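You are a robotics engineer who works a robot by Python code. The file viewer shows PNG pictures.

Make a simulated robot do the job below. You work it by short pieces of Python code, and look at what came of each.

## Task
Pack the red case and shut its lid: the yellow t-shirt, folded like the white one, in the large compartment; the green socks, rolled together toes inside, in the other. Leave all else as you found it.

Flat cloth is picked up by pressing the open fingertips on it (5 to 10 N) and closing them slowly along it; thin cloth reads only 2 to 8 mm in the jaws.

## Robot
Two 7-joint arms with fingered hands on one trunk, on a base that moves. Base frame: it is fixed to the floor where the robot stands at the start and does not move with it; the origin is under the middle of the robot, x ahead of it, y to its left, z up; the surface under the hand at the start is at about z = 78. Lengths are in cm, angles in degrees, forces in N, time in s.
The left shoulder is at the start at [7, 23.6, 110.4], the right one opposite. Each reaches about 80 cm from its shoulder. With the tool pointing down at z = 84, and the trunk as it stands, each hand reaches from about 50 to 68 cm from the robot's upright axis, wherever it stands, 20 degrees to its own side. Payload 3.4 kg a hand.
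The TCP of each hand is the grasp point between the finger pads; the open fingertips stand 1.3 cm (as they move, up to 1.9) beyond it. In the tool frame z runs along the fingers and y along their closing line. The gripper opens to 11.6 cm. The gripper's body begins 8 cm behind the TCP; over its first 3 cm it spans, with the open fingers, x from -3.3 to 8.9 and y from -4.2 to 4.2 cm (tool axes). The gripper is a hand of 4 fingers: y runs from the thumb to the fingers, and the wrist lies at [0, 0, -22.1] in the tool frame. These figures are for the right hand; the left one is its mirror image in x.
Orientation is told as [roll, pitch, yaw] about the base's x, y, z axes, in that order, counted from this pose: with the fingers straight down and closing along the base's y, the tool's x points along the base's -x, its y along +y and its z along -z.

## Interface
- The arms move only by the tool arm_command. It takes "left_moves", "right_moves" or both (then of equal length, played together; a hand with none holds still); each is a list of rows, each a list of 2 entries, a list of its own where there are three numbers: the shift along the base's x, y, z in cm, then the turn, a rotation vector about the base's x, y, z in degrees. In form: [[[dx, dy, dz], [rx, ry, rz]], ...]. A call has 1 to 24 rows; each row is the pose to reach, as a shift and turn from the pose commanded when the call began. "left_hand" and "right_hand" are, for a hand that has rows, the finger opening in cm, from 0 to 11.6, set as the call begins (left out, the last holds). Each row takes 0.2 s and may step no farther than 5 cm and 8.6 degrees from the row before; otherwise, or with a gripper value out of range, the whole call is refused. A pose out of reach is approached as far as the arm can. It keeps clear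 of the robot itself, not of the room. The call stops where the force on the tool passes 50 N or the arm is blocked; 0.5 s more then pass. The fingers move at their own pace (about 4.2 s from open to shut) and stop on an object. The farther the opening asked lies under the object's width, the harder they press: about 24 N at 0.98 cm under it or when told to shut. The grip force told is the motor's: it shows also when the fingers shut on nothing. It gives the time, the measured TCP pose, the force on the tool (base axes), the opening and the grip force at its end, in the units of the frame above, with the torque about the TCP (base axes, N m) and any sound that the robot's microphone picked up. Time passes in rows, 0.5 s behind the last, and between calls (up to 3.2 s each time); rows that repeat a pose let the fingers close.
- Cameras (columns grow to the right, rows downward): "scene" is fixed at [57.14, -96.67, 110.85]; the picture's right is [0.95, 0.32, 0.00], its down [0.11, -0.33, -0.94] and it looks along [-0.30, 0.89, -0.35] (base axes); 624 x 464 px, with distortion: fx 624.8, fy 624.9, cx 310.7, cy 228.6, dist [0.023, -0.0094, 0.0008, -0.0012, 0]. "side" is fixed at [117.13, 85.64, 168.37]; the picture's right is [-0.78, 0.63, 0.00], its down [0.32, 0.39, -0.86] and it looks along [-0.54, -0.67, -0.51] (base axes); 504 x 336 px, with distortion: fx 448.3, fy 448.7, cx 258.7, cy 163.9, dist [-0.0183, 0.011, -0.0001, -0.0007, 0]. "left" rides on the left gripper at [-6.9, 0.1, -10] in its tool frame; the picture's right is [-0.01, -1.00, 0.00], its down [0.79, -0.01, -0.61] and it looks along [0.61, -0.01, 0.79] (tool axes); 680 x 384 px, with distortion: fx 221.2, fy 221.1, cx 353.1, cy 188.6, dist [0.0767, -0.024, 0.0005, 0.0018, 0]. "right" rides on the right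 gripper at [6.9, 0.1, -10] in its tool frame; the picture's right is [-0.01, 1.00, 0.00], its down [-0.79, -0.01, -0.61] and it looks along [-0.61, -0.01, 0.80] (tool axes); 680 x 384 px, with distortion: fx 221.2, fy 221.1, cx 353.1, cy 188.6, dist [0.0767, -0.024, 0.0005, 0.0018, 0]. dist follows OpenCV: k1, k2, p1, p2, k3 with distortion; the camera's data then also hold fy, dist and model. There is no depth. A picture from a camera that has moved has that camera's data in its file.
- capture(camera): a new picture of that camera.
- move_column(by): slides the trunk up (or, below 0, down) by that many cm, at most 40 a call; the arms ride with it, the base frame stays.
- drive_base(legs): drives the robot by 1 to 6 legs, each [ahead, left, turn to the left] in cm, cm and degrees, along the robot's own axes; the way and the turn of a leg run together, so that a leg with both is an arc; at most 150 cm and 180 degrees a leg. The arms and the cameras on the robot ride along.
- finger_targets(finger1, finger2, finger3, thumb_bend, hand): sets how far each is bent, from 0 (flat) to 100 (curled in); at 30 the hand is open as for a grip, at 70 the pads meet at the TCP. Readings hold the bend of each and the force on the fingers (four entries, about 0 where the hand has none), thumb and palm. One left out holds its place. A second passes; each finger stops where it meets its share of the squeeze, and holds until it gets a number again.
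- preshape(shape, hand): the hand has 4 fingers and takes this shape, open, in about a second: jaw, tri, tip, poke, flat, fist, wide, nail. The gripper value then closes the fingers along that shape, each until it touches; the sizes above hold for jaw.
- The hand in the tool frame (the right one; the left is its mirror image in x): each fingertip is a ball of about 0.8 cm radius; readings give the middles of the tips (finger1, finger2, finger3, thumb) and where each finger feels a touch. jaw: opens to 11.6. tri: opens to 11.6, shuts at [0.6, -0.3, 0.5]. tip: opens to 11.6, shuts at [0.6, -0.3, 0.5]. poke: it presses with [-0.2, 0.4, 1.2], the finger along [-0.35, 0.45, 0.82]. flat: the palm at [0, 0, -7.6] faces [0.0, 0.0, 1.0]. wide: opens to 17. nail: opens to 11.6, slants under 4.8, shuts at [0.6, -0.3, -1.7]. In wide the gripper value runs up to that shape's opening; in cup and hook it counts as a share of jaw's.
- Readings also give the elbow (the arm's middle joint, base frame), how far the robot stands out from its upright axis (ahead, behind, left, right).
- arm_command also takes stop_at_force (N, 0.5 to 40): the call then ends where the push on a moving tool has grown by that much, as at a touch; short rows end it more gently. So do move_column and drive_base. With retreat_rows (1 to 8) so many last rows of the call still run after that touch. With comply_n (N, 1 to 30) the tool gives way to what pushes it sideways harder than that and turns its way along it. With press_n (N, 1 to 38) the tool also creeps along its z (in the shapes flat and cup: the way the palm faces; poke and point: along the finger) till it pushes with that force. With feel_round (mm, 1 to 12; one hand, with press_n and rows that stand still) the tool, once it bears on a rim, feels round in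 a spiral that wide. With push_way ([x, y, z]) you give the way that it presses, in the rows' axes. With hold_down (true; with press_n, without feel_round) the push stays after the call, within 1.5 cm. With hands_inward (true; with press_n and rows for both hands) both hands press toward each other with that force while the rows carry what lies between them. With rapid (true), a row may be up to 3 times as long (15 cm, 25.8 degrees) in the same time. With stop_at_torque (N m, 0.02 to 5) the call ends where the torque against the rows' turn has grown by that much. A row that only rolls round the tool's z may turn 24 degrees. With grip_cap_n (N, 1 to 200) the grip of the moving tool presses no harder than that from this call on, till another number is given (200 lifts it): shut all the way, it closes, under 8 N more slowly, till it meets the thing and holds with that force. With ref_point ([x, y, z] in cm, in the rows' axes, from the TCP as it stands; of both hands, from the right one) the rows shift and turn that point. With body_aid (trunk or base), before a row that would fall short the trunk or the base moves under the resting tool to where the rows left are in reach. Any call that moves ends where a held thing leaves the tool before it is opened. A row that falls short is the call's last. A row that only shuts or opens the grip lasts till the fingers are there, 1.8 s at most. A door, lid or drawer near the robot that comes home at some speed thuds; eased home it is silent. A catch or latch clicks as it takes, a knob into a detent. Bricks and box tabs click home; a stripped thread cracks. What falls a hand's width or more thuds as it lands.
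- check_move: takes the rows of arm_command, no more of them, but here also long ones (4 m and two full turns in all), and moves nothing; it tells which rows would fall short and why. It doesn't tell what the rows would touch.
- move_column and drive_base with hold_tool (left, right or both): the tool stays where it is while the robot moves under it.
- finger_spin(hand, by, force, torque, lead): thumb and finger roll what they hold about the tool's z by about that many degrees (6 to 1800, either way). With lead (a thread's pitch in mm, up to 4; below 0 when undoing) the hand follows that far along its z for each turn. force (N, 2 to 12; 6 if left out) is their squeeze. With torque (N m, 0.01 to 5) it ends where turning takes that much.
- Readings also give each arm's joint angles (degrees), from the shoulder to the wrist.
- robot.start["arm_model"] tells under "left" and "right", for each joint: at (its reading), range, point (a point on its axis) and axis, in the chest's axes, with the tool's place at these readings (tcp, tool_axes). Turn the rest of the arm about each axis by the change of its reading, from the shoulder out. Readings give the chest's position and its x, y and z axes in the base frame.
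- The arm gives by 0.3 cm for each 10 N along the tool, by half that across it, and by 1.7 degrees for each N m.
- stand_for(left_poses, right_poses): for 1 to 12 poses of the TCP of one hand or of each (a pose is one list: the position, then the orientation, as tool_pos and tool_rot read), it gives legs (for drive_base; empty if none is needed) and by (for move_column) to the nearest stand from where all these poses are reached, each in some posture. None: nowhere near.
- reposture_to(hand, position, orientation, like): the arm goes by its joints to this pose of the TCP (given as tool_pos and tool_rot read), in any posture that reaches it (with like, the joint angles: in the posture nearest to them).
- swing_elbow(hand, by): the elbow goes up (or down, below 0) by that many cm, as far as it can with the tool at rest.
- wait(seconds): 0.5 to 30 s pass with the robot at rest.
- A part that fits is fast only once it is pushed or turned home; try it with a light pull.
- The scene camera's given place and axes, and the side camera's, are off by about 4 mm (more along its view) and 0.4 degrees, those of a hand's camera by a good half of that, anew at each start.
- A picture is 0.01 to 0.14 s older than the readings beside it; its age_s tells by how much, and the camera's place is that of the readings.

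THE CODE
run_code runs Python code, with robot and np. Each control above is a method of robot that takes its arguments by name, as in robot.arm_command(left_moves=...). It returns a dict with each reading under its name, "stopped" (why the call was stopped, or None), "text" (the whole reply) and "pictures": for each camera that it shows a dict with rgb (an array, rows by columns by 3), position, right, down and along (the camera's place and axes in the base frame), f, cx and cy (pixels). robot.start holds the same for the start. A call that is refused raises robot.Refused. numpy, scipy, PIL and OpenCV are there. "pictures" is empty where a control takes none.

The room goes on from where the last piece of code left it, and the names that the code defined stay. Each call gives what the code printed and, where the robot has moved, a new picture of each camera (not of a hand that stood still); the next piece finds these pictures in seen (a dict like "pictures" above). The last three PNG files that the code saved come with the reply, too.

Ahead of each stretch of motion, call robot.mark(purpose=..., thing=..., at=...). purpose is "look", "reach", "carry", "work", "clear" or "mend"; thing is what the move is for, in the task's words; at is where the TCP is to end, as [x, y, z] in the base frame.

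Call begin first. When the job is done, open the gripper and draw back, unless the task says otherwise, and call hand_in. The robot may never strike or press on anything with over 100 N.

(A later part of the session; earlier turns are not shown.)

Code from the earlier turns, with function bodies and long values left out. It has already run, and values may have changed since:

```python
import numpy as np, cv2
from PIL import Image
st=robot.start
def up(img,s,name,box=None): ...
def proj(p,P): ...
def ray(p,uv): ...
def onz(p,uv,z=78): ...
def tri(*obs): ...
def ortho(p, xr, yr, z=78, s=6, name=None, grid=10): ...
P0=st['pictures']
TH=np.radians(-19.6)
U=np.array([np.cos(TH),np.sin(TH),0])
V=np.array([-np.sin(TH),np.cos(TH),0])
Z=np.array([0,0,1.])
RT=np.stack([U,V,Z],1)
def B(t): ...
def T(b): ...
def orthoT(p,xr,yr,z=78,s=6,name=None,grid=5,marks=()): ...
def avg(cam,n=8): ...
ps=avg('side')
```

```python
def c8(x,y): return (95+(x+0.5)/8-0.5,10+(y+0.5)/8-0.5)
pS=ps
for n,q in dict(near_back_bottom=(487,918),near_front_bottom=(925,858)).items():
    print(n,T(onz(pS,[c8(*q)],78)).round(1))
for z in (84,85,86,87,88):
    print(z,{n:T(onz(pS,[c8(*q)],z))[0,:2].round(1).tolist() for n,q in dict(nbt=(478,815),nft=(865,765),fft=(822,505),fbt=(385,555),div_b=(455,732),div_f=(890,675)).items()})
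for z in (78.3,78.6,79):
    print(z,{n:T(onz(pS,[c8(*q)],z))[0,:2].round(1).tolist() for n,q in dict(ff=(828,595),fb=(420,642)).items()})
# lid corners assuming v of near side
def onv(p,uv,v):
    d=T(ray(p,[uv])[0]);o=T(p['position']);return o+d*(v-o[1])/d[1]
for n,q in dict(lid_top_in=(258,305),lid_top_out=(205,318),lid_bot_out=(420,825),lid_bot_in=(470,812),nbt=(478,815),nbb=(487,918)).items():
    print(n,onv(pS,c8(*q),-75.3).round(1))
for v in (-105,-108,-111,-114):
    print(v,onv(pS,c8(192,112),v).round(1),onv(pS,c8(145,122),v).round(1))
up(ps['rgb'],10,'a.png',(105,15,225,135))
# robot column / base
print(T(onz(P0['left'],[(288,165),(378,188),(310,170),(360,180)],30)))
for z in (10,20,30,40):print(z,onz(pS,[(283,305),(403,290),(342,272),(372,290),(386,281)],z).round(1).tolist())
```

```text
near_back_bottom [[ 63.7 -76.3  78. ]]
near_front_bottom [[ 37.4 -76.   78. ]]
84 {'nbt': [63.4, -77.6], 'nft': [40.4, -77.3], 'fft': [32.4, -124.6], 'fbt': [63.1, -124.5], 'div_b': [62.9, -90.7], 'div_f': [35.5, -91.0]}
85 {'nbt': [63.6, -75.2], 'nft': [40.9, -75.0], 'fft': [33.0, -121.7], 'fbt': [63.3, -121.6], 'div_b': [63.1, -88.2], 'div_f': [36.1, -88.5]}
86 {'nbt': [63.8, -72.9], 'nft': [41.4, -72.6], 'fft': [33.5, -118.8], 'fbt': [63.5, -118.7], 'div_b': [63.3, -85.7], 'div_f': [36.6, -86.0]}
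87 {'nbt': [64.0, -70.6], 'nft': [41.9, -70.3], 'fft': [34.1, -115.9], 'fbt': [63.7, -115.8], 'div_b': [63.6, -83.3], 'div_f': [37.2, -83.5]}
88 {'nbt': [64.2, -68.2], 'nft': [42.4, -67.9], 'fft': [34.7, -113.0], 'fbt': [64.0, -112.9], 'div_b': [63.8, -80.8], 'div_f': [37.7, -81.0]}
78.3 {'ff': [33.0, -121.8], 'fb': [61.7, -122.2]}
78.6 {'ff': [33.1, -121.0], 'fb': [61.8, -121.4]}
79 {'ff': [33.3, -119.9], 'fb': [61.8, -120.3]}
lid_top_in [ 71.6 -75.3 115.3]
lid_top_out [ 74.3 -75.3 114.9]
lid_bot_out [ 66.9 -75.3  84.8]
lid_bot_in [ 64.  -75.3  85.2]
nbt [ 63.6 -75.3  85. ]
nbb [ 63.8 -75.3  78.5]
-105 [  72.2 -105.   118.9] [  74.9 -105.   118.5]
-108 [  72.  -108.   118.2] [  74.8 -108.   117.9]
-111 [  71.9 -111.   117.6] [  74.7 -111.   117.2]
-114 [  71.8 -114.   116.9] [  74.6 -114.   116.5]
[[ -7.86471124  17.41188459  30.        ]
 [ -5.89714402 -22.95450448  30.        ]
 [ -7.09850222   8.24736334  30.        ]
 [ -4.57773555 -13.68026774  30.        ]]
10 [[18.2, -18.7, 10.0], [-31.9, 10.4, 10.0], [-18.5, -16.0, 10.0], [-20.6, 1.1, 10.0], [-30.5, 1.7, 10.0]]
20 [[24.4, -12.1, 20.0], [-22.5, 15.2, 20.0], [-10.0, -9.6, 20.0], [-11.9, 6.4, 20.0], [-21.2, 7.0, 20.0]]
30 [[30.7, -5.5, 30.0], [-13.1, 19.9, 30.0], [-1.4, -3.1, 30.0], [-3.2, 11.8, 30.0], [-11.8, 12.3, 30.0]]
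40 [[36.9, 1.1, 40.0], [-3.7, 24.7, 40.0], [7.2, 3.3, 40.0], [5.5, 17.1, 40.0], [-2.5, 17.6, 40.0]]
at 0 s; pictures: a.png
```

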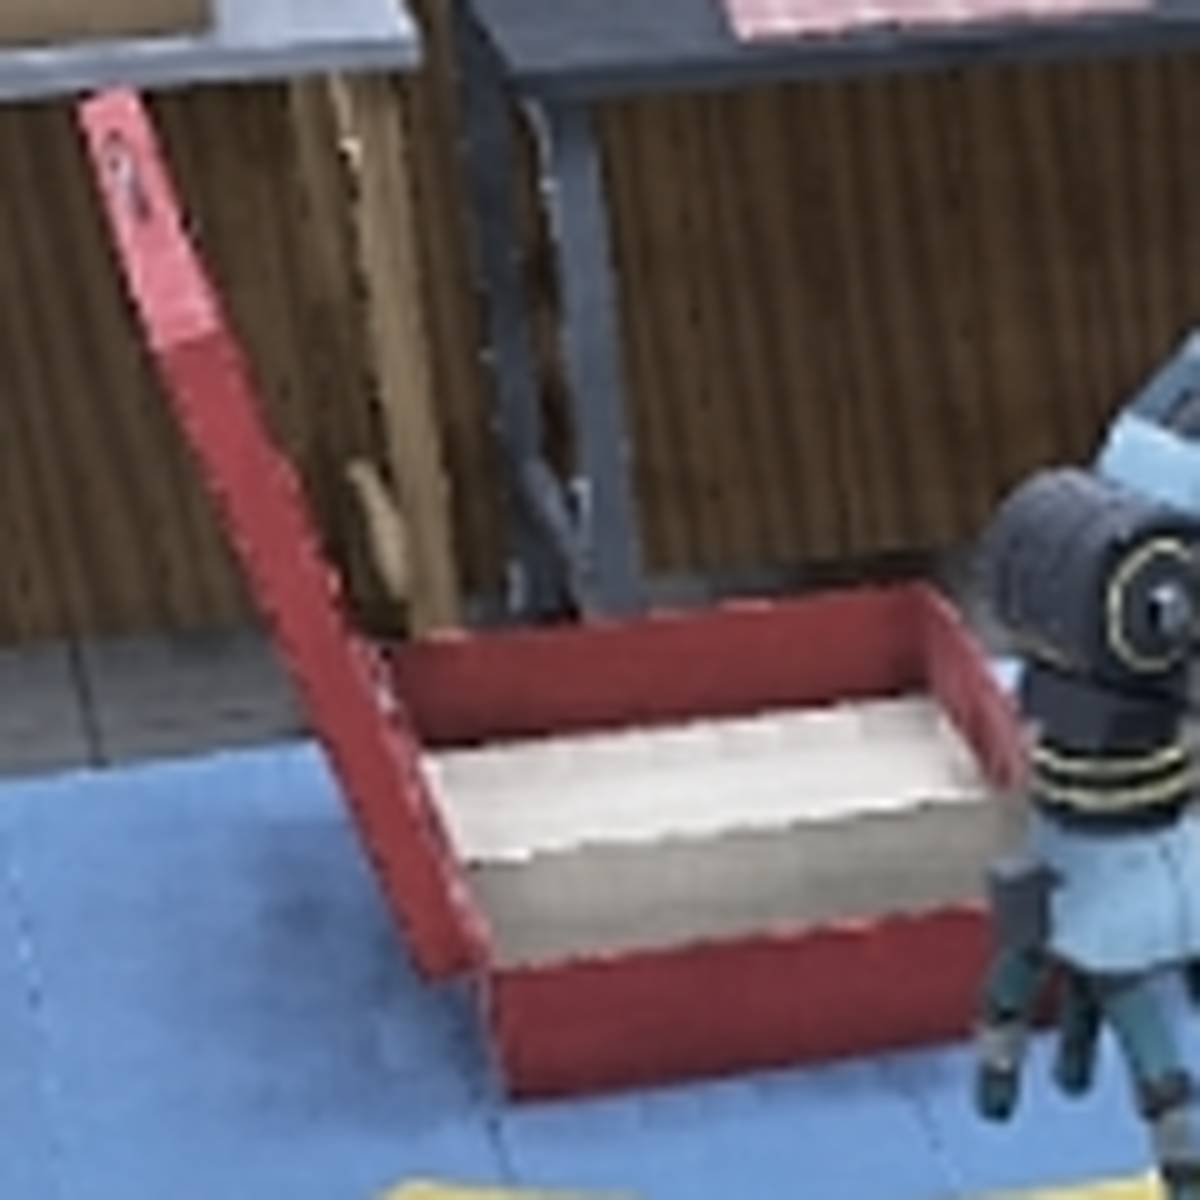

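```python
from scipy.spatial.transform import Rotation as Ro, Slerp
from scipy.optimize import least_squares
AM=st['arm_model']
def rodr(a,t):
    K=np.array([[0,-a[2],a[1]],[a[2],0,-a[0]],[-a[1],a[0],0]]);return np.eye(3)+np.sin(t)*K+(1-np.cos(t))*K@K
MD={h:dict(at=np.array(AM[h]['at']),rng=np.array(AM[h]['range']),pt=np.array(AM[h]['point']),ax=np.array([np.array(a)/np.linalg.norm(a) for a in AM[h]['axis']]),tcp=np.array(AM[h]['tcp']),R=Ro.from_matrix(np.array(AM[h]['tool_axes']).T).as_matrix()) for h in ('left','right')}
def fk(h,q,full=False):
    m=MD[h];R=np.eye(3);t=np.zeros(3);pts=[];axs=[]
    for i in range(7):
        pts.append(R@m['pt'][i]+t);axs.append(R@m['ax'][i])
        Ri=rodr(m['ax'][i],np.radians(q[i]-m['at'][i]))
        t=R@(m['pt'][i]-Ri@m['pt'][i])+t;R=R@Ri
    if full: return R@m['tcp']+t,R@m['R'],np.array(pts),np.array(axs)
    return R@m['tcp']+t,R@m['R']
R0=np.diag([-1.,1,-1])
def rpy2R(r): return Ro.from_euler('xyz',r,degrees=True).as_matrix()@R0
def R2rpy(R): return Ro.from_matrix(R@R0.T).as_euler('xyz',degrees=True)
def Rz(a): return rodr([0,0,1],np.radians(a))
def Ry(a): return rodr([0,1,0],np.radians(a))
def Rx(a): return rodr([1,0,0],np.radians(a))
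def ik(h,p,R,q0,it=60,center=0.02):
    m=MD[h];q=np.array(q0,float);lo=m['rng'][:,0]+3;hi=m['rng'][:,1]-3;mid=(lo+hi)/2;half=(hi-lo)/2
    for k in range(it):
        pp,RR,pts,axs=fk(h,q,True)
        e=np.r_[p-pp,20*Ro.from_matrix(R@RR.T).as_rotvec()]
        J=np.r_[np.cross(axs,pp-pts).T,20*axs.T]
        w=1/(1+20*np.abs((q-mid)/half)**8)
        Jp=(w[:,None]*J.T)@np.linalg.inv((J*w)@J.T+1.0*np.eye(6))
        dq=np.degrees(Jp@e)
        g=-center*half*((q-mid)/half)**5*4
        if k<it-10: dq+= (np.eye(7)-Jp@J)@g
        s=np.abs(dq).max()
        if s>15:dq*=15/s
        q=np.clip(q+dq,lo,hi)
        if s<0.02 and k>3: break
    pp,RR=fk(h,q)
    return q,np.linalg.norm(p-pp)+20*np.linalg.norm(Ro.from_matrix(R@RR.T).as_rotvec())
for h in MD:
    p,R,pts,axs=fk(h,MD[h]['at'],True)
    print(h,np.linalg.norm(pts[3]-pts[1]),np.linalg.norm(pts[5]-pts[3]),R2rpy(R))
    q=MD[h]['at'].copy();
    for e in (2,30,90,144):
        q[3]=e;_,_,pts,_=fk(h,q,True);print(e,np.linalg.norm(pts[5]-pts[1]).round(1),end='; ')
    print()
# chest size from the side picture
im=cv2.resize(ps['rgb'],None,fx=3,fy=3,interpolation=cv2.INTER_CUBIC)
def box(im,p,lo,hi,s,col):
    C=np.array([[x,y,z] for x in (lo[0],hi[0]) for y in (lo[1],hi[1]) for z in (lo[2],hi[2])])
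    uv=(proj(p,C)+.5)*s
    for i in range(8):
        for j in range(i):
            if bin(i^j).count('1')==1: cv2.line(im,tuple(uv[i].astype(int)),tuple(uv[j].astype(int)),col,1)
box(im,ps,(-2,-16,95),(15,16,119),3,(255,0,0))
box(im,ps,(-20,-9,25),(-6,9,100),3,(0,255,0))
Image.fromarray(im[:,700:]).save('a.png')
```

```text
left 27.505506721382172 30.47724725102318 [-0.19512334 -0.30346759  0.11797176]
2 57.8; 30 57.2; 90 44.9; 144 23.5; 
right 27.504665058858652 30.48708087042772 [-0.21221644 -0.22323844  0.115004  ]
2 57.8; 30 57.2; 90 44.9; 144 23.5;
at 0 s; pictures: a.png
```

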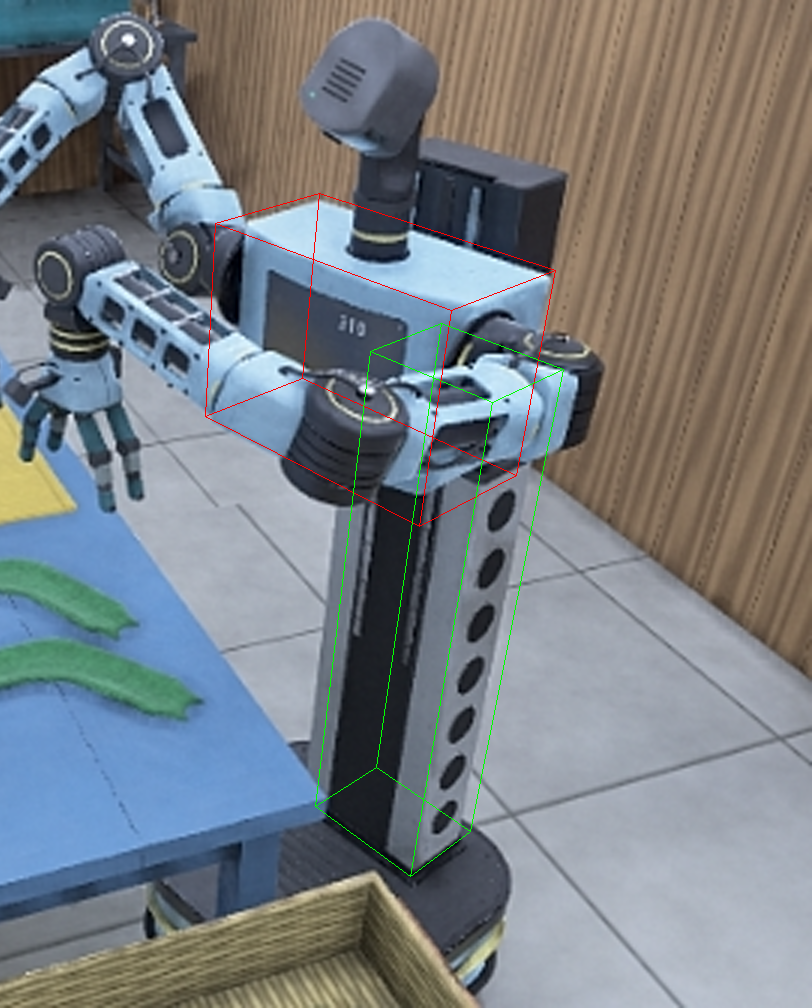

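```python
def enh(im,lo,hi):
    g=im.astype(float).mean(2);return np.repeat(np.clip((g-lo)/(hi-lo),0,1)[...,None]*255,3,2).astype(np.uint8)
a=orthoT(ps,(70,102),(-2,30),z=80.5,s=20);b=orthoT(ps,(53,85),(-55.5,-23.5),z=78.4,s=20)
Image.fromarray(np.concatenate([enh(a,150,245),enh(b,140,200)],1)).save('a.png')
orthoT(P0['right'],(25,88),(-74,-6),z=78.3,s=14,name='b.png')
orthoT(P0['scene'],(25,88),(-62,28),z=78.3,s=14,name='c.png')
print(tri((P0['scene'],(228,265.5)),(P0['left'],(516,151))))
```

```text
(array([ 27.88942801, -34.21089349,  78.96931804]), [2.88, 2.88])
at 0 s; pictures: a.png, b.png, c.png
```

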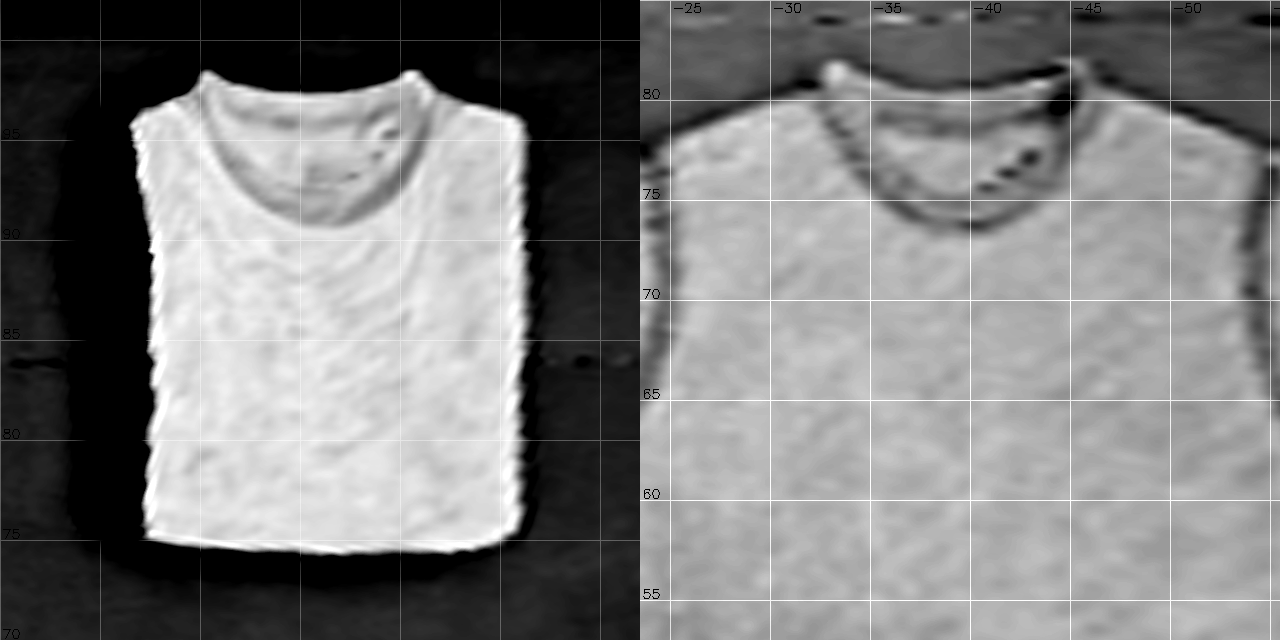

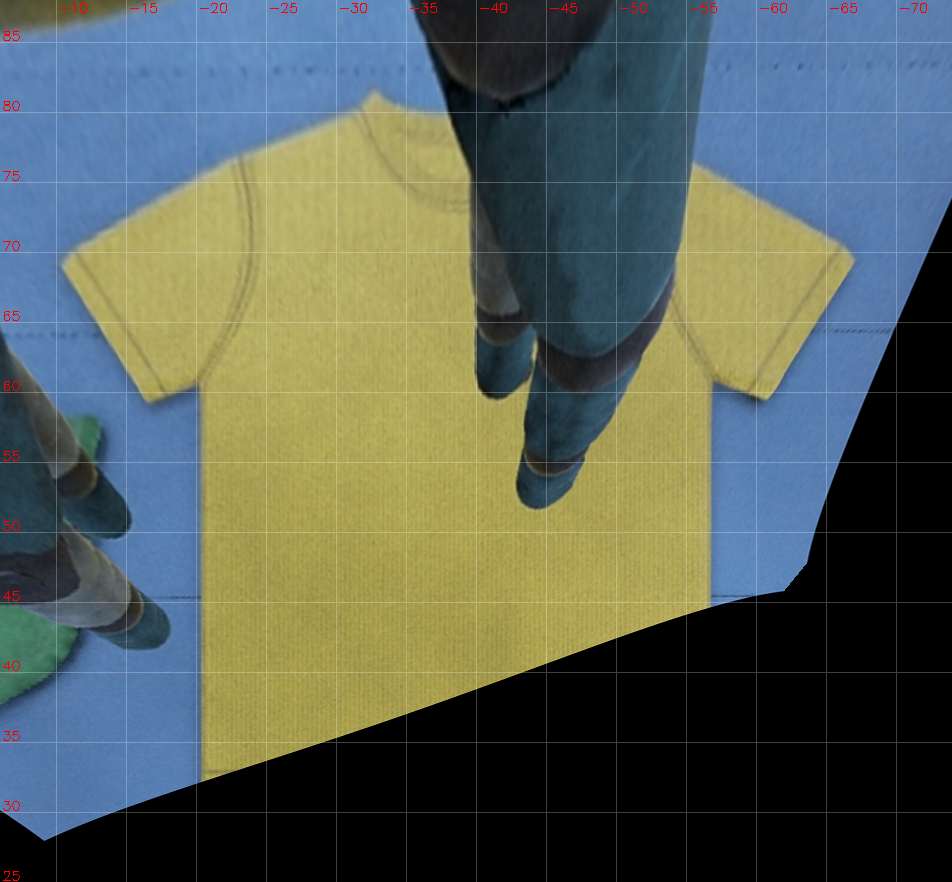

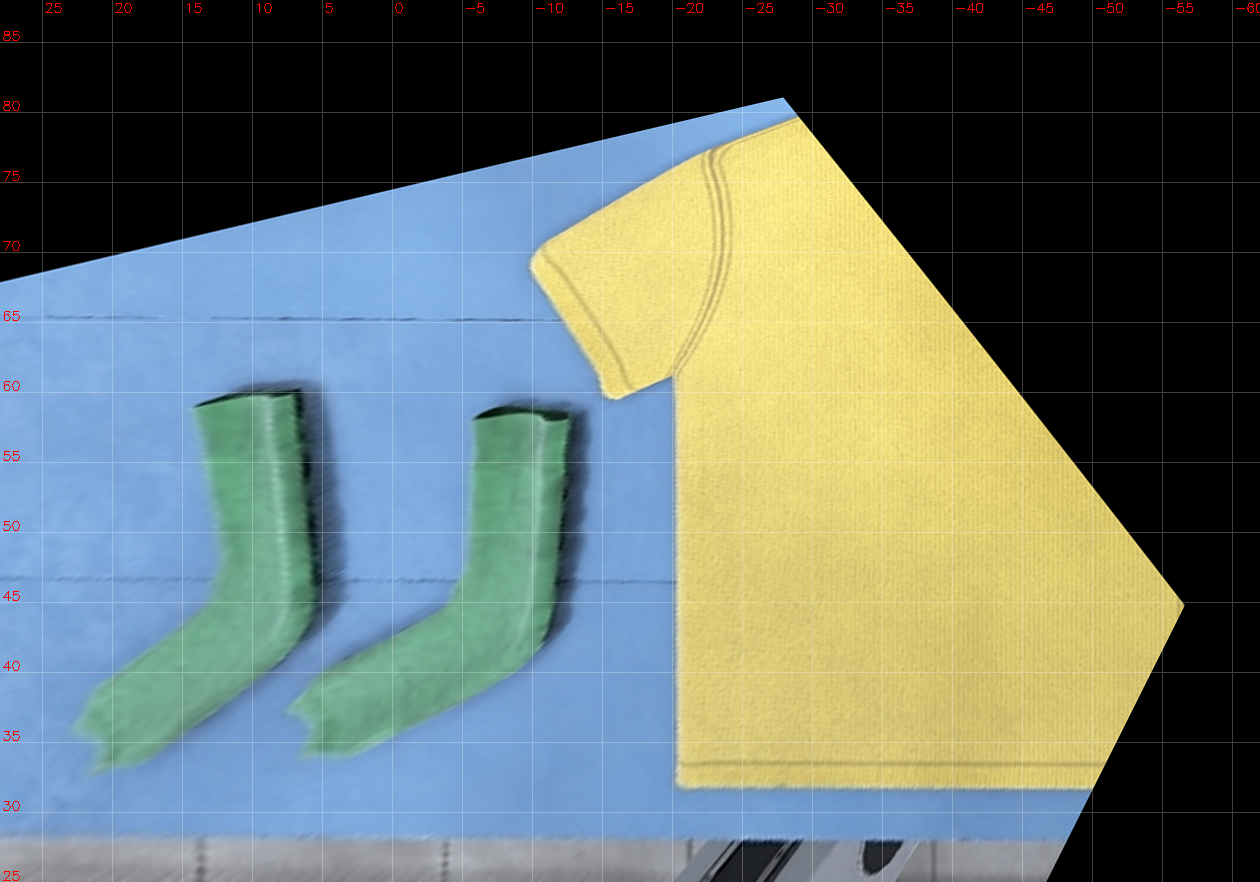

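```python
def RTool(yaw,tilt=0,tdir=0):
    # table frame: yaw about z, then fingers lean by 'tilt' toward azimuth tdir (0=+u, 90=+v)
    ax=np.array([np.sin(np.radians(tdir)),-np.cos(np.radians(tdir)),0])
    return rodr(ax,np.radians(tilt))@Rz(yaw)@R0
def segdist_box(a,b,lo,hi):
    P=a+np.linspace(0,1,8)[:,None]*(b-a)
    return np.linalg.norm(np.maximum(0,np.maximum(lo-P,P-hi)),axis=1).min()
def clear(h,q):
    p,R,pts,_=fk(h,q,True)
    lo=np.array([-2,-16,-13.]);hi=np.array([14,16,9.])
    d=min(segdist_box(pts[3],pts[5],lo,hi)-5,segdist_box(pts[5],p-8*R[:,2],lo,hi)-5)
    d2=min(segdist_box(pts[3],pts[5],np.array([0,-7,9.]),np.array([16,7,38.]))-5,segdist_box(pts[5],p,np.array([0,-7,9.]),np.array([16,7,38.]))-5)
    return min(d,d2)
SEED={'left':[[20,90,-20,100,-60,70,0],[15,135,-35,120,-53,58,0],[60,40,-60,90,-70,90,0],[30,20,0,60,0,-30,0]],
      'right':[[20,90,-20,100,-60,70,0],[15,135,-35,120,-53,58,0],[60,40,-60,90,-70,90,0],[30,20,0,60,0,-30,0]]}
def tochest(stand,p,R):
    ub,vb,hd,zs=stand
    Rb=Rz(hd);return Rb.T@(np.array(p,float)-np.array([ub+0.2*np.cos(np.radians(hd)),vb,zs])),Rb.T@R
def follow(h,stand,poses,q0=None,verbose=True):
    out=[]
    for p,R in poses:
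        pc,Rc=tochest(stand,p,R)
        if q0 is None:
            c=[ik(h,pc,Rc,s) for s in SEED[h]];c.sort(key=lambda x:round(x[1],1));q,e=c[0]
        else: q,e=ik(h,pc,Rc,q0)
        q0=q;out.append((q,e,clear(h,q)))
        if verbose: print(h,np.round(p,0),'q',np.round(q).astype(int),'err %.1f clear %.1f elbowz %.0f'%(e,out[-1][2],fk(h,q,True)[2][3][2]+stand[3]))
    return out
VC=-38.6
for stand in [(9,VC,0,118),(11,VC,0,122)]:
    print(stand)
    poses=[((u,VC-15.3,z),RTool(90,t)) for u,z,t in [(34.5,80,0),(35,95,0),(35,110,0),(35,120,0),(35,128,5),(45,120,15),(55,108,22),(66,95,28),(77,81,35),(82,81,40)]]
    follow('right',stand,poses)
```

```text
(9, -38.6, 0, 118)
right [ 34. -54.  80.] q [ 53  57 -94 139  51 -83 -95] err 0.0 clear 6.4 elbowz 108
right [ 35. -54.  95.] q [ 97  60 -99 141  90 -86 -91] err 8.1 clear 11.1 elbowz 120
right [ 35. -54. 110.] q [129  58 -92 140 127 -93 -97] err 0.1 clear 6.9 elbowz 129
right [ 35. -54. 120.] q [ 142   53  -90  125  140 -103 -101] err 0.1 clear 6.8 elbowz 133
right [ 35. -54. 128.] q [ 152   47  -90  112  144 -111 -105] err 0.2 clear 6.4 elbowz 136
right [ 45. -54. 120.] q [ 141   50  -97  120  121  -97 -110] err 0.0 clear 11.3 elbowz 133
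right [ 55. -54. 108.] q [ 116   51  -97  121   90  -85 -110] err 0.0 clear 16.1 elbowz 126
right [ 66. -54.  95.] q [  87   43  -92  103   62  -73 -116] err 0.0 clear 21.0 elbowz 117
right [ 77. -54.  81.] q [  72   23  -96   62   50  -47 -123] err 0.0 clear 18.6 elbowz 110
right [ 82. -54.  81.] q [  72   13  -99   41   56  -37 -130] err 0.1 clear 16.5 elbowz 109
(11, -38.6, 0, 122)
right [ 34. -54.  80.] q [ 40  56 -90 136  40 -82 -97] err 0.0 clear 6.0 elbowz 109
right [ 35. -54.  95.] q [ 84  62 -99 141  76 -86 -88] err 11.0 clear 10.7 elbowz 120
right [ 35. -54. 110.] q [123  60 -92 141 121 -90 -92] err 6.5 clear 8.2 elbowz 131
right [ 35. -54. 120.] q [ 136   56  -86  135  138 -100  -96] err 0.1 clear 4.8 elbowz 135
right [ 35. -54. 128.] q [ 147   52  -85  123  144 -107  -98] err 0.1 clear 5.2 elbowz 138
right [ 45. -54. 120.] q [ 137   54  -95  130  118  -94 -104] err 0.0 clear 9.7 elbowz 135
right [ 55. -54. 108.] q [ 109   53  -97  128   83  -84 -105] err 0.0 clear 14.8 elbowz 128
right [ 66. -54.  95.] q [  80   45  -91  106   55  -72 -112] err 0.0 clear 20.1 elbowz 118
right [ 77. -54.  81.] q [  66   24  -94   63   43  -45 -119] err 0.0 clear 18.0 elbowz 111
right [ 82. -54.  81.] q [  67   14  -97   42   48  -35 -124] err 0.0 clear 15.9 elbowz 111
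at 0 s; pictures: none, as the robot has not moved
```

```python
from scipy.interpolate import CubicSpline, PchipInterpolator
FLIP=[(34.5,80,0),(39,90,-5),(41,100,-10),(39,111,-15),(34,120,-15),(30.5,125,-15),(38,121,-5),(48,112,8),(58,102,20),(67,92,30),(75,82,38),(81,81,45)]
for stand in [(8,VC,0,117)]:
    follow('right',stand,[((u,VC-15.3,z),RTool(90,t)) for u,z,t in FLIP],q0=MD['right']['at'])
    follow('left',stand,[((u,VC+15.3,z),RTool(90,t)) for u,z,t in FLIP],q0=MD['left']['at'])
S={'r':st}
def upd(r):
    if 'left_tool_pos' in r: S['r']=r
    return r
def cur(h):
    r=S['r'];return T(r[h+'_tool_pos']),RT.T@rpy2R(r[h+'_tool_rot'])
def basepose():
    x,y,hd=S['r']['robot x, y, heading'];t=T([x,y,0]);return t[0],t[1],hd-np.degrees(TH),S['r']['chest position'][2]
def show(r=None,hs=('left','right')):
    r=r or S['r']
    print('t',r['t'],'stopped',r['stopped'],'base',np.round(basepose(),1))
    for h in hs:
        p,R=cur(h)
        print(' ',h,p.round(2),'rpy',R2rpy(R).round(1),'F',T(r[h+'_contact_force']).round(1),'w',r[h+'_gripper_width'],'g',r[h+'_grasp_force'],'ff',r[h+'_finger forces'],'q',np.round(r[h+'_joint angles']).astype(int),'el',T(r[h+'_elbow']).round(0))
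def mark(purpose,thing,at): robot.mark(purpose=purpose,thing=thing,at=[round(float(x),1) for x in B(at)])
def torow(p,R,p0,R0_):
    return [B(np.array(p)-p0).round(3).tolist(),B(Ro.from_matrix(R@R0_.T).as_rotvec(degrees=True)).round(3).tolist()]
def curves(W,step=3.0,rstep=6.5,ease=True,n=None):
    # W: {hand:[(p,R),...]} equal length, the first is the start; gives equally many rows on smooth curves
    K=len(next(iter(W.values())));d=np.zeros(K-1)
    for h,w in W.items():
        for i in range(K-1):
            d[i]=max(d[i],np.linalg.norm(np.array(w[i+1][0],float)-np.array(w[i][0],float))/step,np.degrees(Ro.from_matrix(w[i+1][1]@w[i][1].T).magnitude())/rstep,1e-3)
    s=np.r_[0,np.cumsum(d)]
    N=n or max(1,int(np.ceil(s[-1]+(2 if ease and s[-1]>2 else 0))))
    wv=np.ones(N)
    if ease and N>4: wv[0]=wv[-1]=0.35;wv[1]=wv[-2]=0.7
    t=np.cumsum(wv)/wv.sum()*s[-1];t[-1]=s[-1];t=np.minimum(t,s[-1])
    out={}
    for h,w in W.items():
        P=PchipInterpolator(s,np.array([x[0] for x in w],float))(t)
        Rr=Slerp(s,Ro.from_matrix([x[1] for x in w]))(t).as_matrix()
        out[h]=list(zip(P,Rr))
    return out
def play(C,hands={},start=None,**kw):
    N=len(next(iter(C.values())));k=int(np.ceil(N/24));idx=np.linspace(0,N,k+1).round().astype(int)
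    ref={h:(start[h] if start and h in start else cur(h)) for h in C}
    for j in range(k):
        a={h+'_moves':[torow(p,R,*ref[h]) for p,R in C[h][idx[j]:idx[j+1]]] for h in C}
        if j==0:a.update({h+'_hand':float(v) for h,v in hands.items()})
        r=upd(robot.arm_command(**a,**kw))
        if r['stopped']: print('STOPPED',r['stopped']);return r
        ref={h:C[h][idx[j+1]-1] for h in C}
    return r
def go(left=None,right=None,hands={},step=3.5,rstep=7,ease=True,n=None,**kw):
    W={h:[cur(h)]+[(np.array(p,float),R) for p,R in w] for h,w in (('left',left),('right',right)) if w is not None}
    return play(curves(W,step,rstep,ease,n),hands,**kw)
def chk(left=None,right=None):
    a={h+'_moves':[torow(p,R,*cur(h)) for p,R in w] for h,w in (('left',left),('right',right)) if w is not None}
    r=robot.check_move(**a);print(r['text'] if isinstance(r,dict) else r);return r
def drive_to(u,v,hd,**kw):
    u0,v0,h0,_=basepose();d=Rz(h0).T@np.array([u-u0,v-v0,0]);a=np.radians(hd-h0)
    if abs(a)>1e-3:
        M=np.array([[np.sin(a),-(1-np.cos(a))],[1-np.cos(a),np.sin(a)]])/a;d=np.linalg.solve(M,d[:2])
    return upd(robot.drive_base(legs=[[float(d[0]),float(d[1]),float(hd-h0)]],**kw))
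show()
```

```text
right [ 34. -54.  80.] q [ -63  144   32  139 -114   46  107] err 6.0 clear 8.8 elbowz 125
right [ 39. -54.  90.] q [-52 139  41 135 -77  57  76] err 0.1 clear 12.8 elbowz 129
right [ 41. -54. 100.] q [-44 136  51 126 -56  74  64] err 0.1 clear 14.6 elbowz 131
right [ 39. -54. 111.] q [-34 135  59 119 -39  91  61] err 0.1 clear 13.9 elbowz 134
right [ 34. -54. 120.] q [-18 136  59 116 -24 101  61] err 0.1 clear 8.8 elbowz 137
right [ 30. -54. 125.] q [ -9 138  59 112 -15 107  62] err 0.2 clear 5.5 elbowz 139
right [ 38. -54. 121.] q [-19 137  61 113 -32  99  60] err 0.1 clear 11.4 elbowz 137
right [ 48. -54. 112.] q [-36 135  62 117 -59  84  62] err 0.1 clear 15.2 elbowz 133
right [ 58. -54. 102.] q [-49 140  54 113 -83  63  66] err 0.1 clear 17.5 elbowz 131
right [ 67. -54.  92.] q [ -63  144   49   99 -105   47   75] err 6.3 clear 20.6 elbowz 126
right [ 75. -54.  82.] q [ -63  144   38   85 -128   31   98] err 28.3 clear 21.3 elbowz 126
right [ 81. -54.  81.] q [ -63  144   37   77 -143   28  113] err 37.7 clear 21.4 elbowz 126
left [ 34. -23.  80.] q [  64   56 -101  138 -124   80   87] err 0.1 clear 7.4 elbowz 109
left [ 39. -23.  90.] q [ 89  55 -99 134 -93  84  80] err 0.0 clear 13.0 elbowz 116
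left [ 41. -23. 100.] q [ 112   51 -104  126  -67   88   72] err 0.0 clear 15.2 elbowz 124
left [ 39. -23. 111.] q [ 134   47 -108  118  -44   96   67] err 0.0 clear 13.9 elbowz 131
left [ 34. -23. 120.] q [ 148   47 -104  115  -29  105   71] err 0.1 clear 8.8 elbowz 134
left [ 30. -23. 125.] q [152  46 -99 112 -21 111  76] err 0.2 clear 5.4 elbowz 135
left [ 38. -23. 121.] q [ 149   46 -104  112  -37  104   68] err 0.1 clear 11.4 elbowz 135
left [ 48. -23. 112.] q [ 132   47 -104  116  -65   91   66] err 0.0 clear 15.8 elbowz 130
left [ 58. -23. 102.] q [106  46 -97 112 -97  82  67] err 0.0 clear 19.1 elbowz 122
left [ 67. -23.  92.] q [  90   40 -100   98 -119   66   66] err 0.0 clear 21.4 elbowz 116
left [ 75. -23.  82.] q [  81   26 -109   71 -130   45   70] err 0.1 clear 20.1 elbowz 112
left [ 81. -23.  81.] q [  77   15 -111   48 -130   33   67] err 0.1 clear 17.6 elbowz 110
t 0.0 stopped None base [ 1.000e-01 -2.000e-01  1.950e+01  1.104e+02]
  left [ 40.72   6.36 100.07] rpy [ 0.  -0.1 19.7] F [0. 0. 0.] w 11.6 g 0.0 ff [0.0, 0.0, 0.1, 0.0, 0.0, 0.0] q [ 95   1 -74  83 -87 106  -6] el [ 25.  31. 114.]
  right [ 44.15 -31.69  92.7 ] rpy [ 0.   0.  19.7] F [0. 0. 0.] w 11.6 g 0.1 ff [0.0, 0.0, 0.1, 0.1, 0.1, 0.0] q [ 16 138 -35 125 -53  58  92] el [ 18. -39. 130.]
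at 0 s; pictures: none, as the robot has not moved
```

```python
stand=(8,VC,0,117)
o=follow('left',stand,[((38,VC+15.3,90),RTool(90))],q0=MD['left']['at']);qL=o[0][0]
o=follow('right',stand,[((38,VC-15.3,90),RTool(90))],q0=qL);qR=o[0][0]
for t in np.linspace(0,1,7):
    q=MD['right']['at']*(1-t)+qR*t;p,R=fk('right',q);print((p+[0,0,117]).round(0),R[:,2].round(2),round(clear('right',q),1))
mark('reach','yellow t-shirt',(38,VC+15.3,90))
r=upd(robot.move_column(by=6.6))
def robot_rel(p,R):   # pose as it will be at the stand -> where that is now
    pc,Rc=tochest(stand,p,R);u,v,hd,zs=basepose();Rb=Rz(hd)
    return Rb@pc+np.array([u+0.2,v,zs]),Rb@Rc
pL,RL=robot_rel((38,VC+15.3,90),RTool(90))
p0,_=cur('left')
r=go(left=[((p0+pL)/2+[3,1,1],RTool(65)),(pL,RL)],hands={'left':4.0},step=4,rstep=7.5)
show()
```

```text
left [ 38. -23.  90.] q [ 88  56 -99 140 -99  84  85] err 0.1 clear 10.5 elbowz 116
right [ 38. -54.  90.] q [ 87  57 -99 140 -99  84  84] err 0.1 clear 10.5 elbowz 116
[ 31. -44. 100.] [ 0. -0. -1.] 22.7
[ 29. -41.  95.] [-0.02  0.16 -0.99] 24.7
[ 29. -35.  92.] [-0.06  0.28 -0.96] 21.6
[ 29. -29.  90.] [-0.12  0.32 -0.94] 18.0
[ 29. -22.  89.] [-0.15  0.28 -0.95] 15.0
[ 29. -18.  89.] [-0.13  0.16 -0.98] 12.6
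[ 30. -15.  90.] [-0. -0. -1.] 10.5
t 4.5 stopped None base [ 1.000e-01 -2.000e-01  1.950e+01  1.169e+02]
  left [23.17 24.18 90.16] rpy [-4.000e-01  1.000e-01  1.094e+02] F [ 0.8 -0.9  1.2] w 3.96 g 0.1 ff [0.0, 0.1, 0.0, 0.0, 0.0, 0.0] q [  84   57  -95  142 -101   86   85] el [  8.  51. 115.]
  right [ 44.13 -31.64  99.32] rpy [-0.   0.1 19.7] F [-0.2 -0.2  0.3] w 11.6 g 0.1 ff [0.0, 0.1, 0.0, 0.0, 0.0, 0.0] q [ 15 138 -35 124 -53  58  92] el [ 18. -39. 136.]
at 5 s; pictures: scene, right, left, side
```

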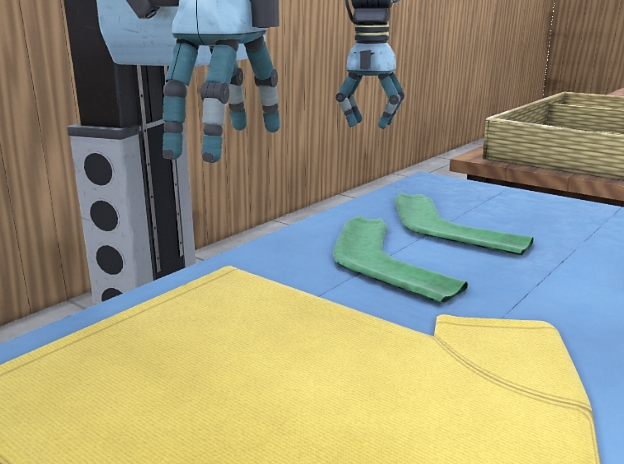

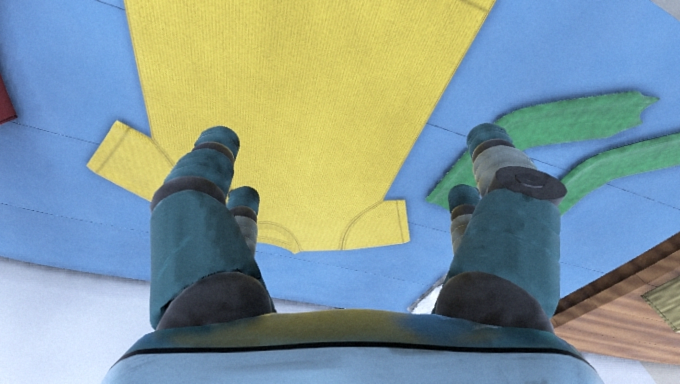

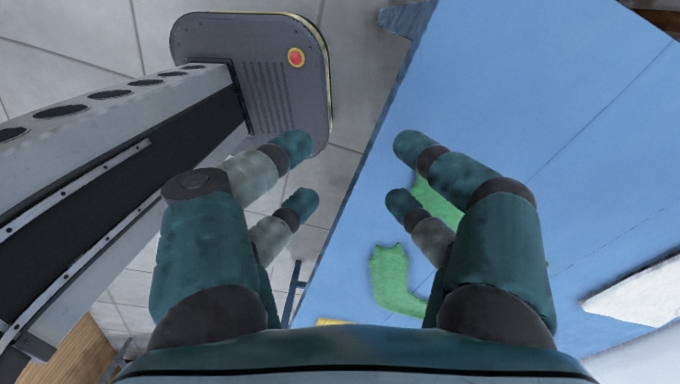

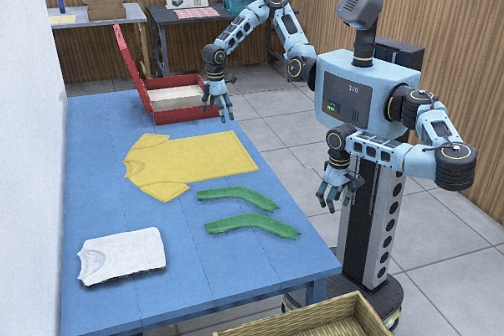

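```python
PL1=seen['left']
up(PL1['rgb'],8,'a.png',(560,240,680,340))
mark('reach','yellow t-shirt',(38,VC-15.3,90))
pR,RR=robot_rel((38,VC-15.3,90),RTool(90))
r=upd(robot.reposture_to(hand='right',position=B(pR).tolist(),orientation=R2rpy(RT@RR).tolist(),like=[85,57,-97,140,-100,85,85]))
show()
r=drive_to(8,VC,0)
show()
print(r['left_fingertips'])
```

```text
t 7.5 stopped None base [ 1.00e-01 -2.00e-01  1.95e+01  1.17e+02]
  left [23.15 24.26 90.12] rpy [ -0.3   0.  109.4] F [ 1.1 -0.5  1. ] w 3.96 g 0.0 ff [0.0, 0.1, 0.1, 0.0, 0.1, 0.0] q [  84   57  -95  142 -101   86   85] el [  8.  50. 115.]
  right [33.56 -4.66 89.91] rpy [2.000e-01 1.000e-01 1.095e+02] F [-2.9  5.   2.5] w 11.6 g 0.0 ff [0.1, 0.0, 0.0, 0.1, 0.0, 0.1] q [  85   58  -97  141 -100   85   84] el [ 38. -35. 115.]
t 10.4 stopped None base [ 7.80e+00 -3.87e+01 -1.00e-01  1.17e+02]
  left [ 37.92 -23.52  90.12] rpy [-0.1 -0.1 89.7] F [ 0.8 -0.5  1.1] w 3.96 g 0.1 ff [0.0, 0.1, 0.1, 0.1, 0.0, 0.0] q [  84   57  -95  141 -101   86   85] el [ 32.   6. 115.]
  right [ 37.93 -54.25  89.87] rpy [ 0.2  0.  89.8] F [-0.8  6.   2.8] w 11.6 g 0.0 ff [0.1, 0.0, 0.0, 0.0, 0.0, 0.0] q [  85   58  -97  141 -100   85   84] el [ 32. -84. 115.]
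[[-1.93, 2.84, 0.53], [1.86, 2.79, 0.55], [1.87, -2.83, 0.52], [-1.85, -2.82, 0.44]]
at 10 s; pictures: scene, right, left, side, a.png
```

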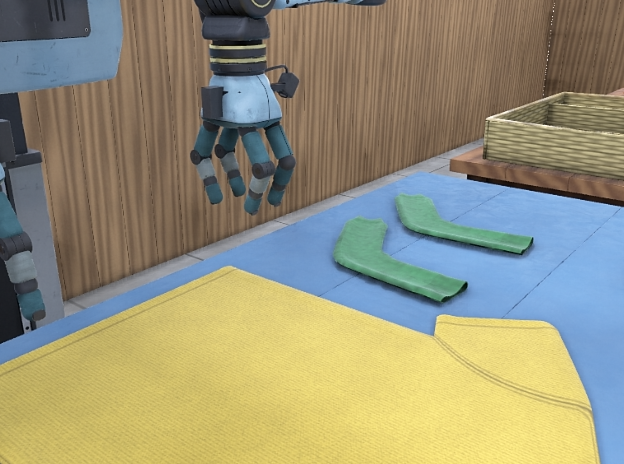

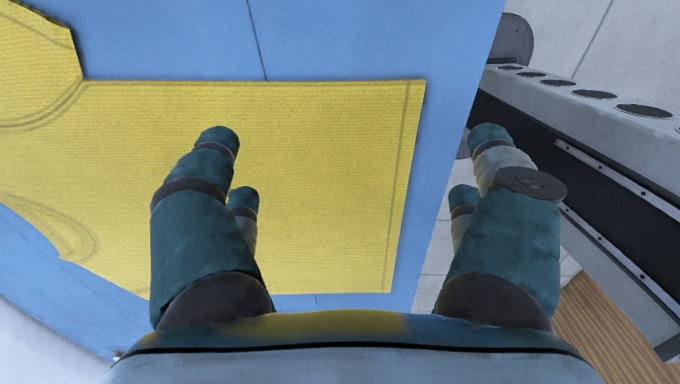

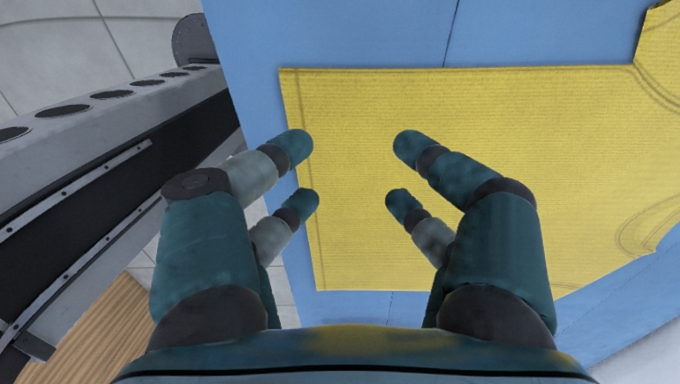

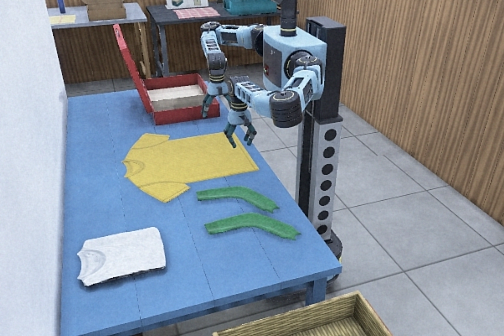

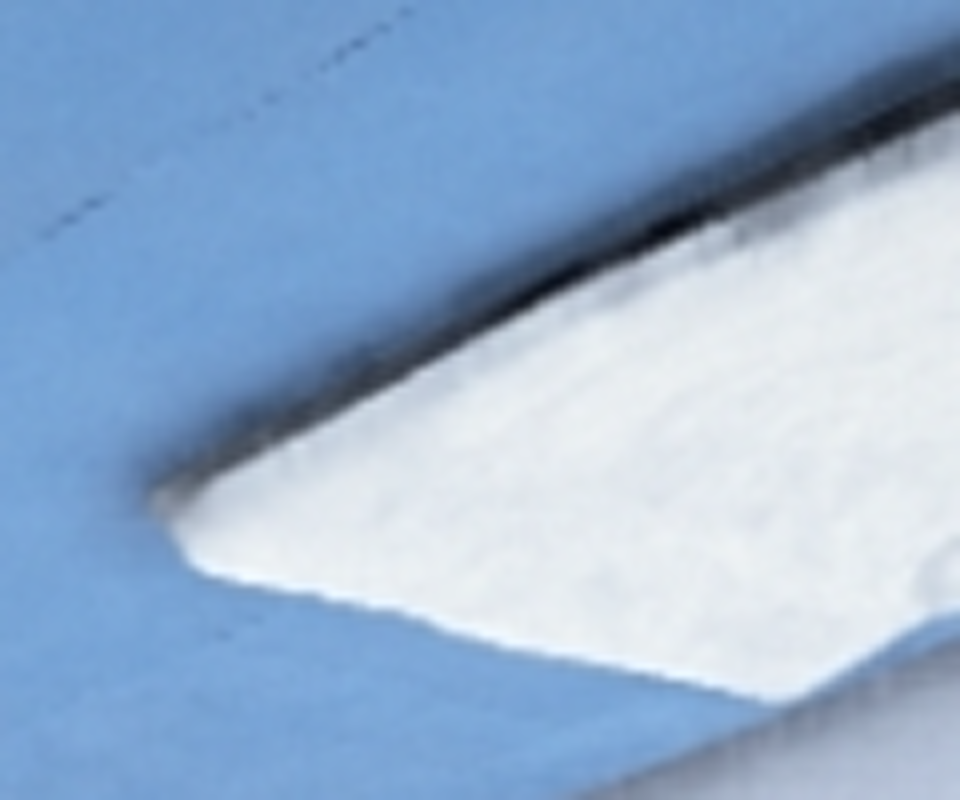

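```python
a=tri((seen['left'],(278.5,68)),(seen['right'],(391,292)));b=tri((seen['left'],(316,290)),(seen['right'],(426,79.5)))
print(T(a[0]).round(2),a[1],T(b[0]).round(2),b[1])
print(T(onz(seen['left'],[(278.5,68),(316,290),(634,64)],78.3)).round(2),T(onz(seen['right'],[(426,79.5),(391,292),(82,79)],78.3)).round(2))
FL=[(34.3,79.6,0),(39,88,-5),(41,100,-10),(39,111,-15),(34,120,-15),(30.5,125,-15),(38,121,-5),(48,112,8),(58,102,20),(67,92,30),(75,82,38),(81,81,45)]
r=chk(left=[((u,-23.2,z),RTool(90,t)) for u,z,t in FL],right=[((u,-54.2,z),RTool(90,t)) for u,z,t in FL])
up(seen['left']['rgb'],5,'a.png',(480,0,680,300))
up(seen['right']['rgb'],5,'b.png',(0,0,200,300))
```

```text
[ 31.31 -20.29  78.14] [0.08, 0.08] [ 31.31 -56.75  78.39] [0.16, 0.16]
[[ 31.44 -20.26  78.3 ]
 [ 31.12 -57.    78.3 ]
 [ 61.17 -20.19  78.3 ]] [[ 31.44 -56.74  78.3 ]
 [ 31.27 -20.54  78.3 ]
 [ 60.94 -56.92  78.3 ]]
every row is in reach
left fingertips at the last pose, as now bent (base frame): [[67.5, -46.6, 78.7], [66.3, -50.2, 78.7], [70.0, -51.5, 82.7], [71.3, -47.9, 82.7]]
right fingertips at the last pose, as now bent (base frame): [[53.4, -78.5, 76.0], [54.7, -74.9, 76.0], [63.5, -78.1, 85.3], [62.2, -81.6, 85.3]]
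at 10 s; pictures: scene, side, a.png, b.png
```

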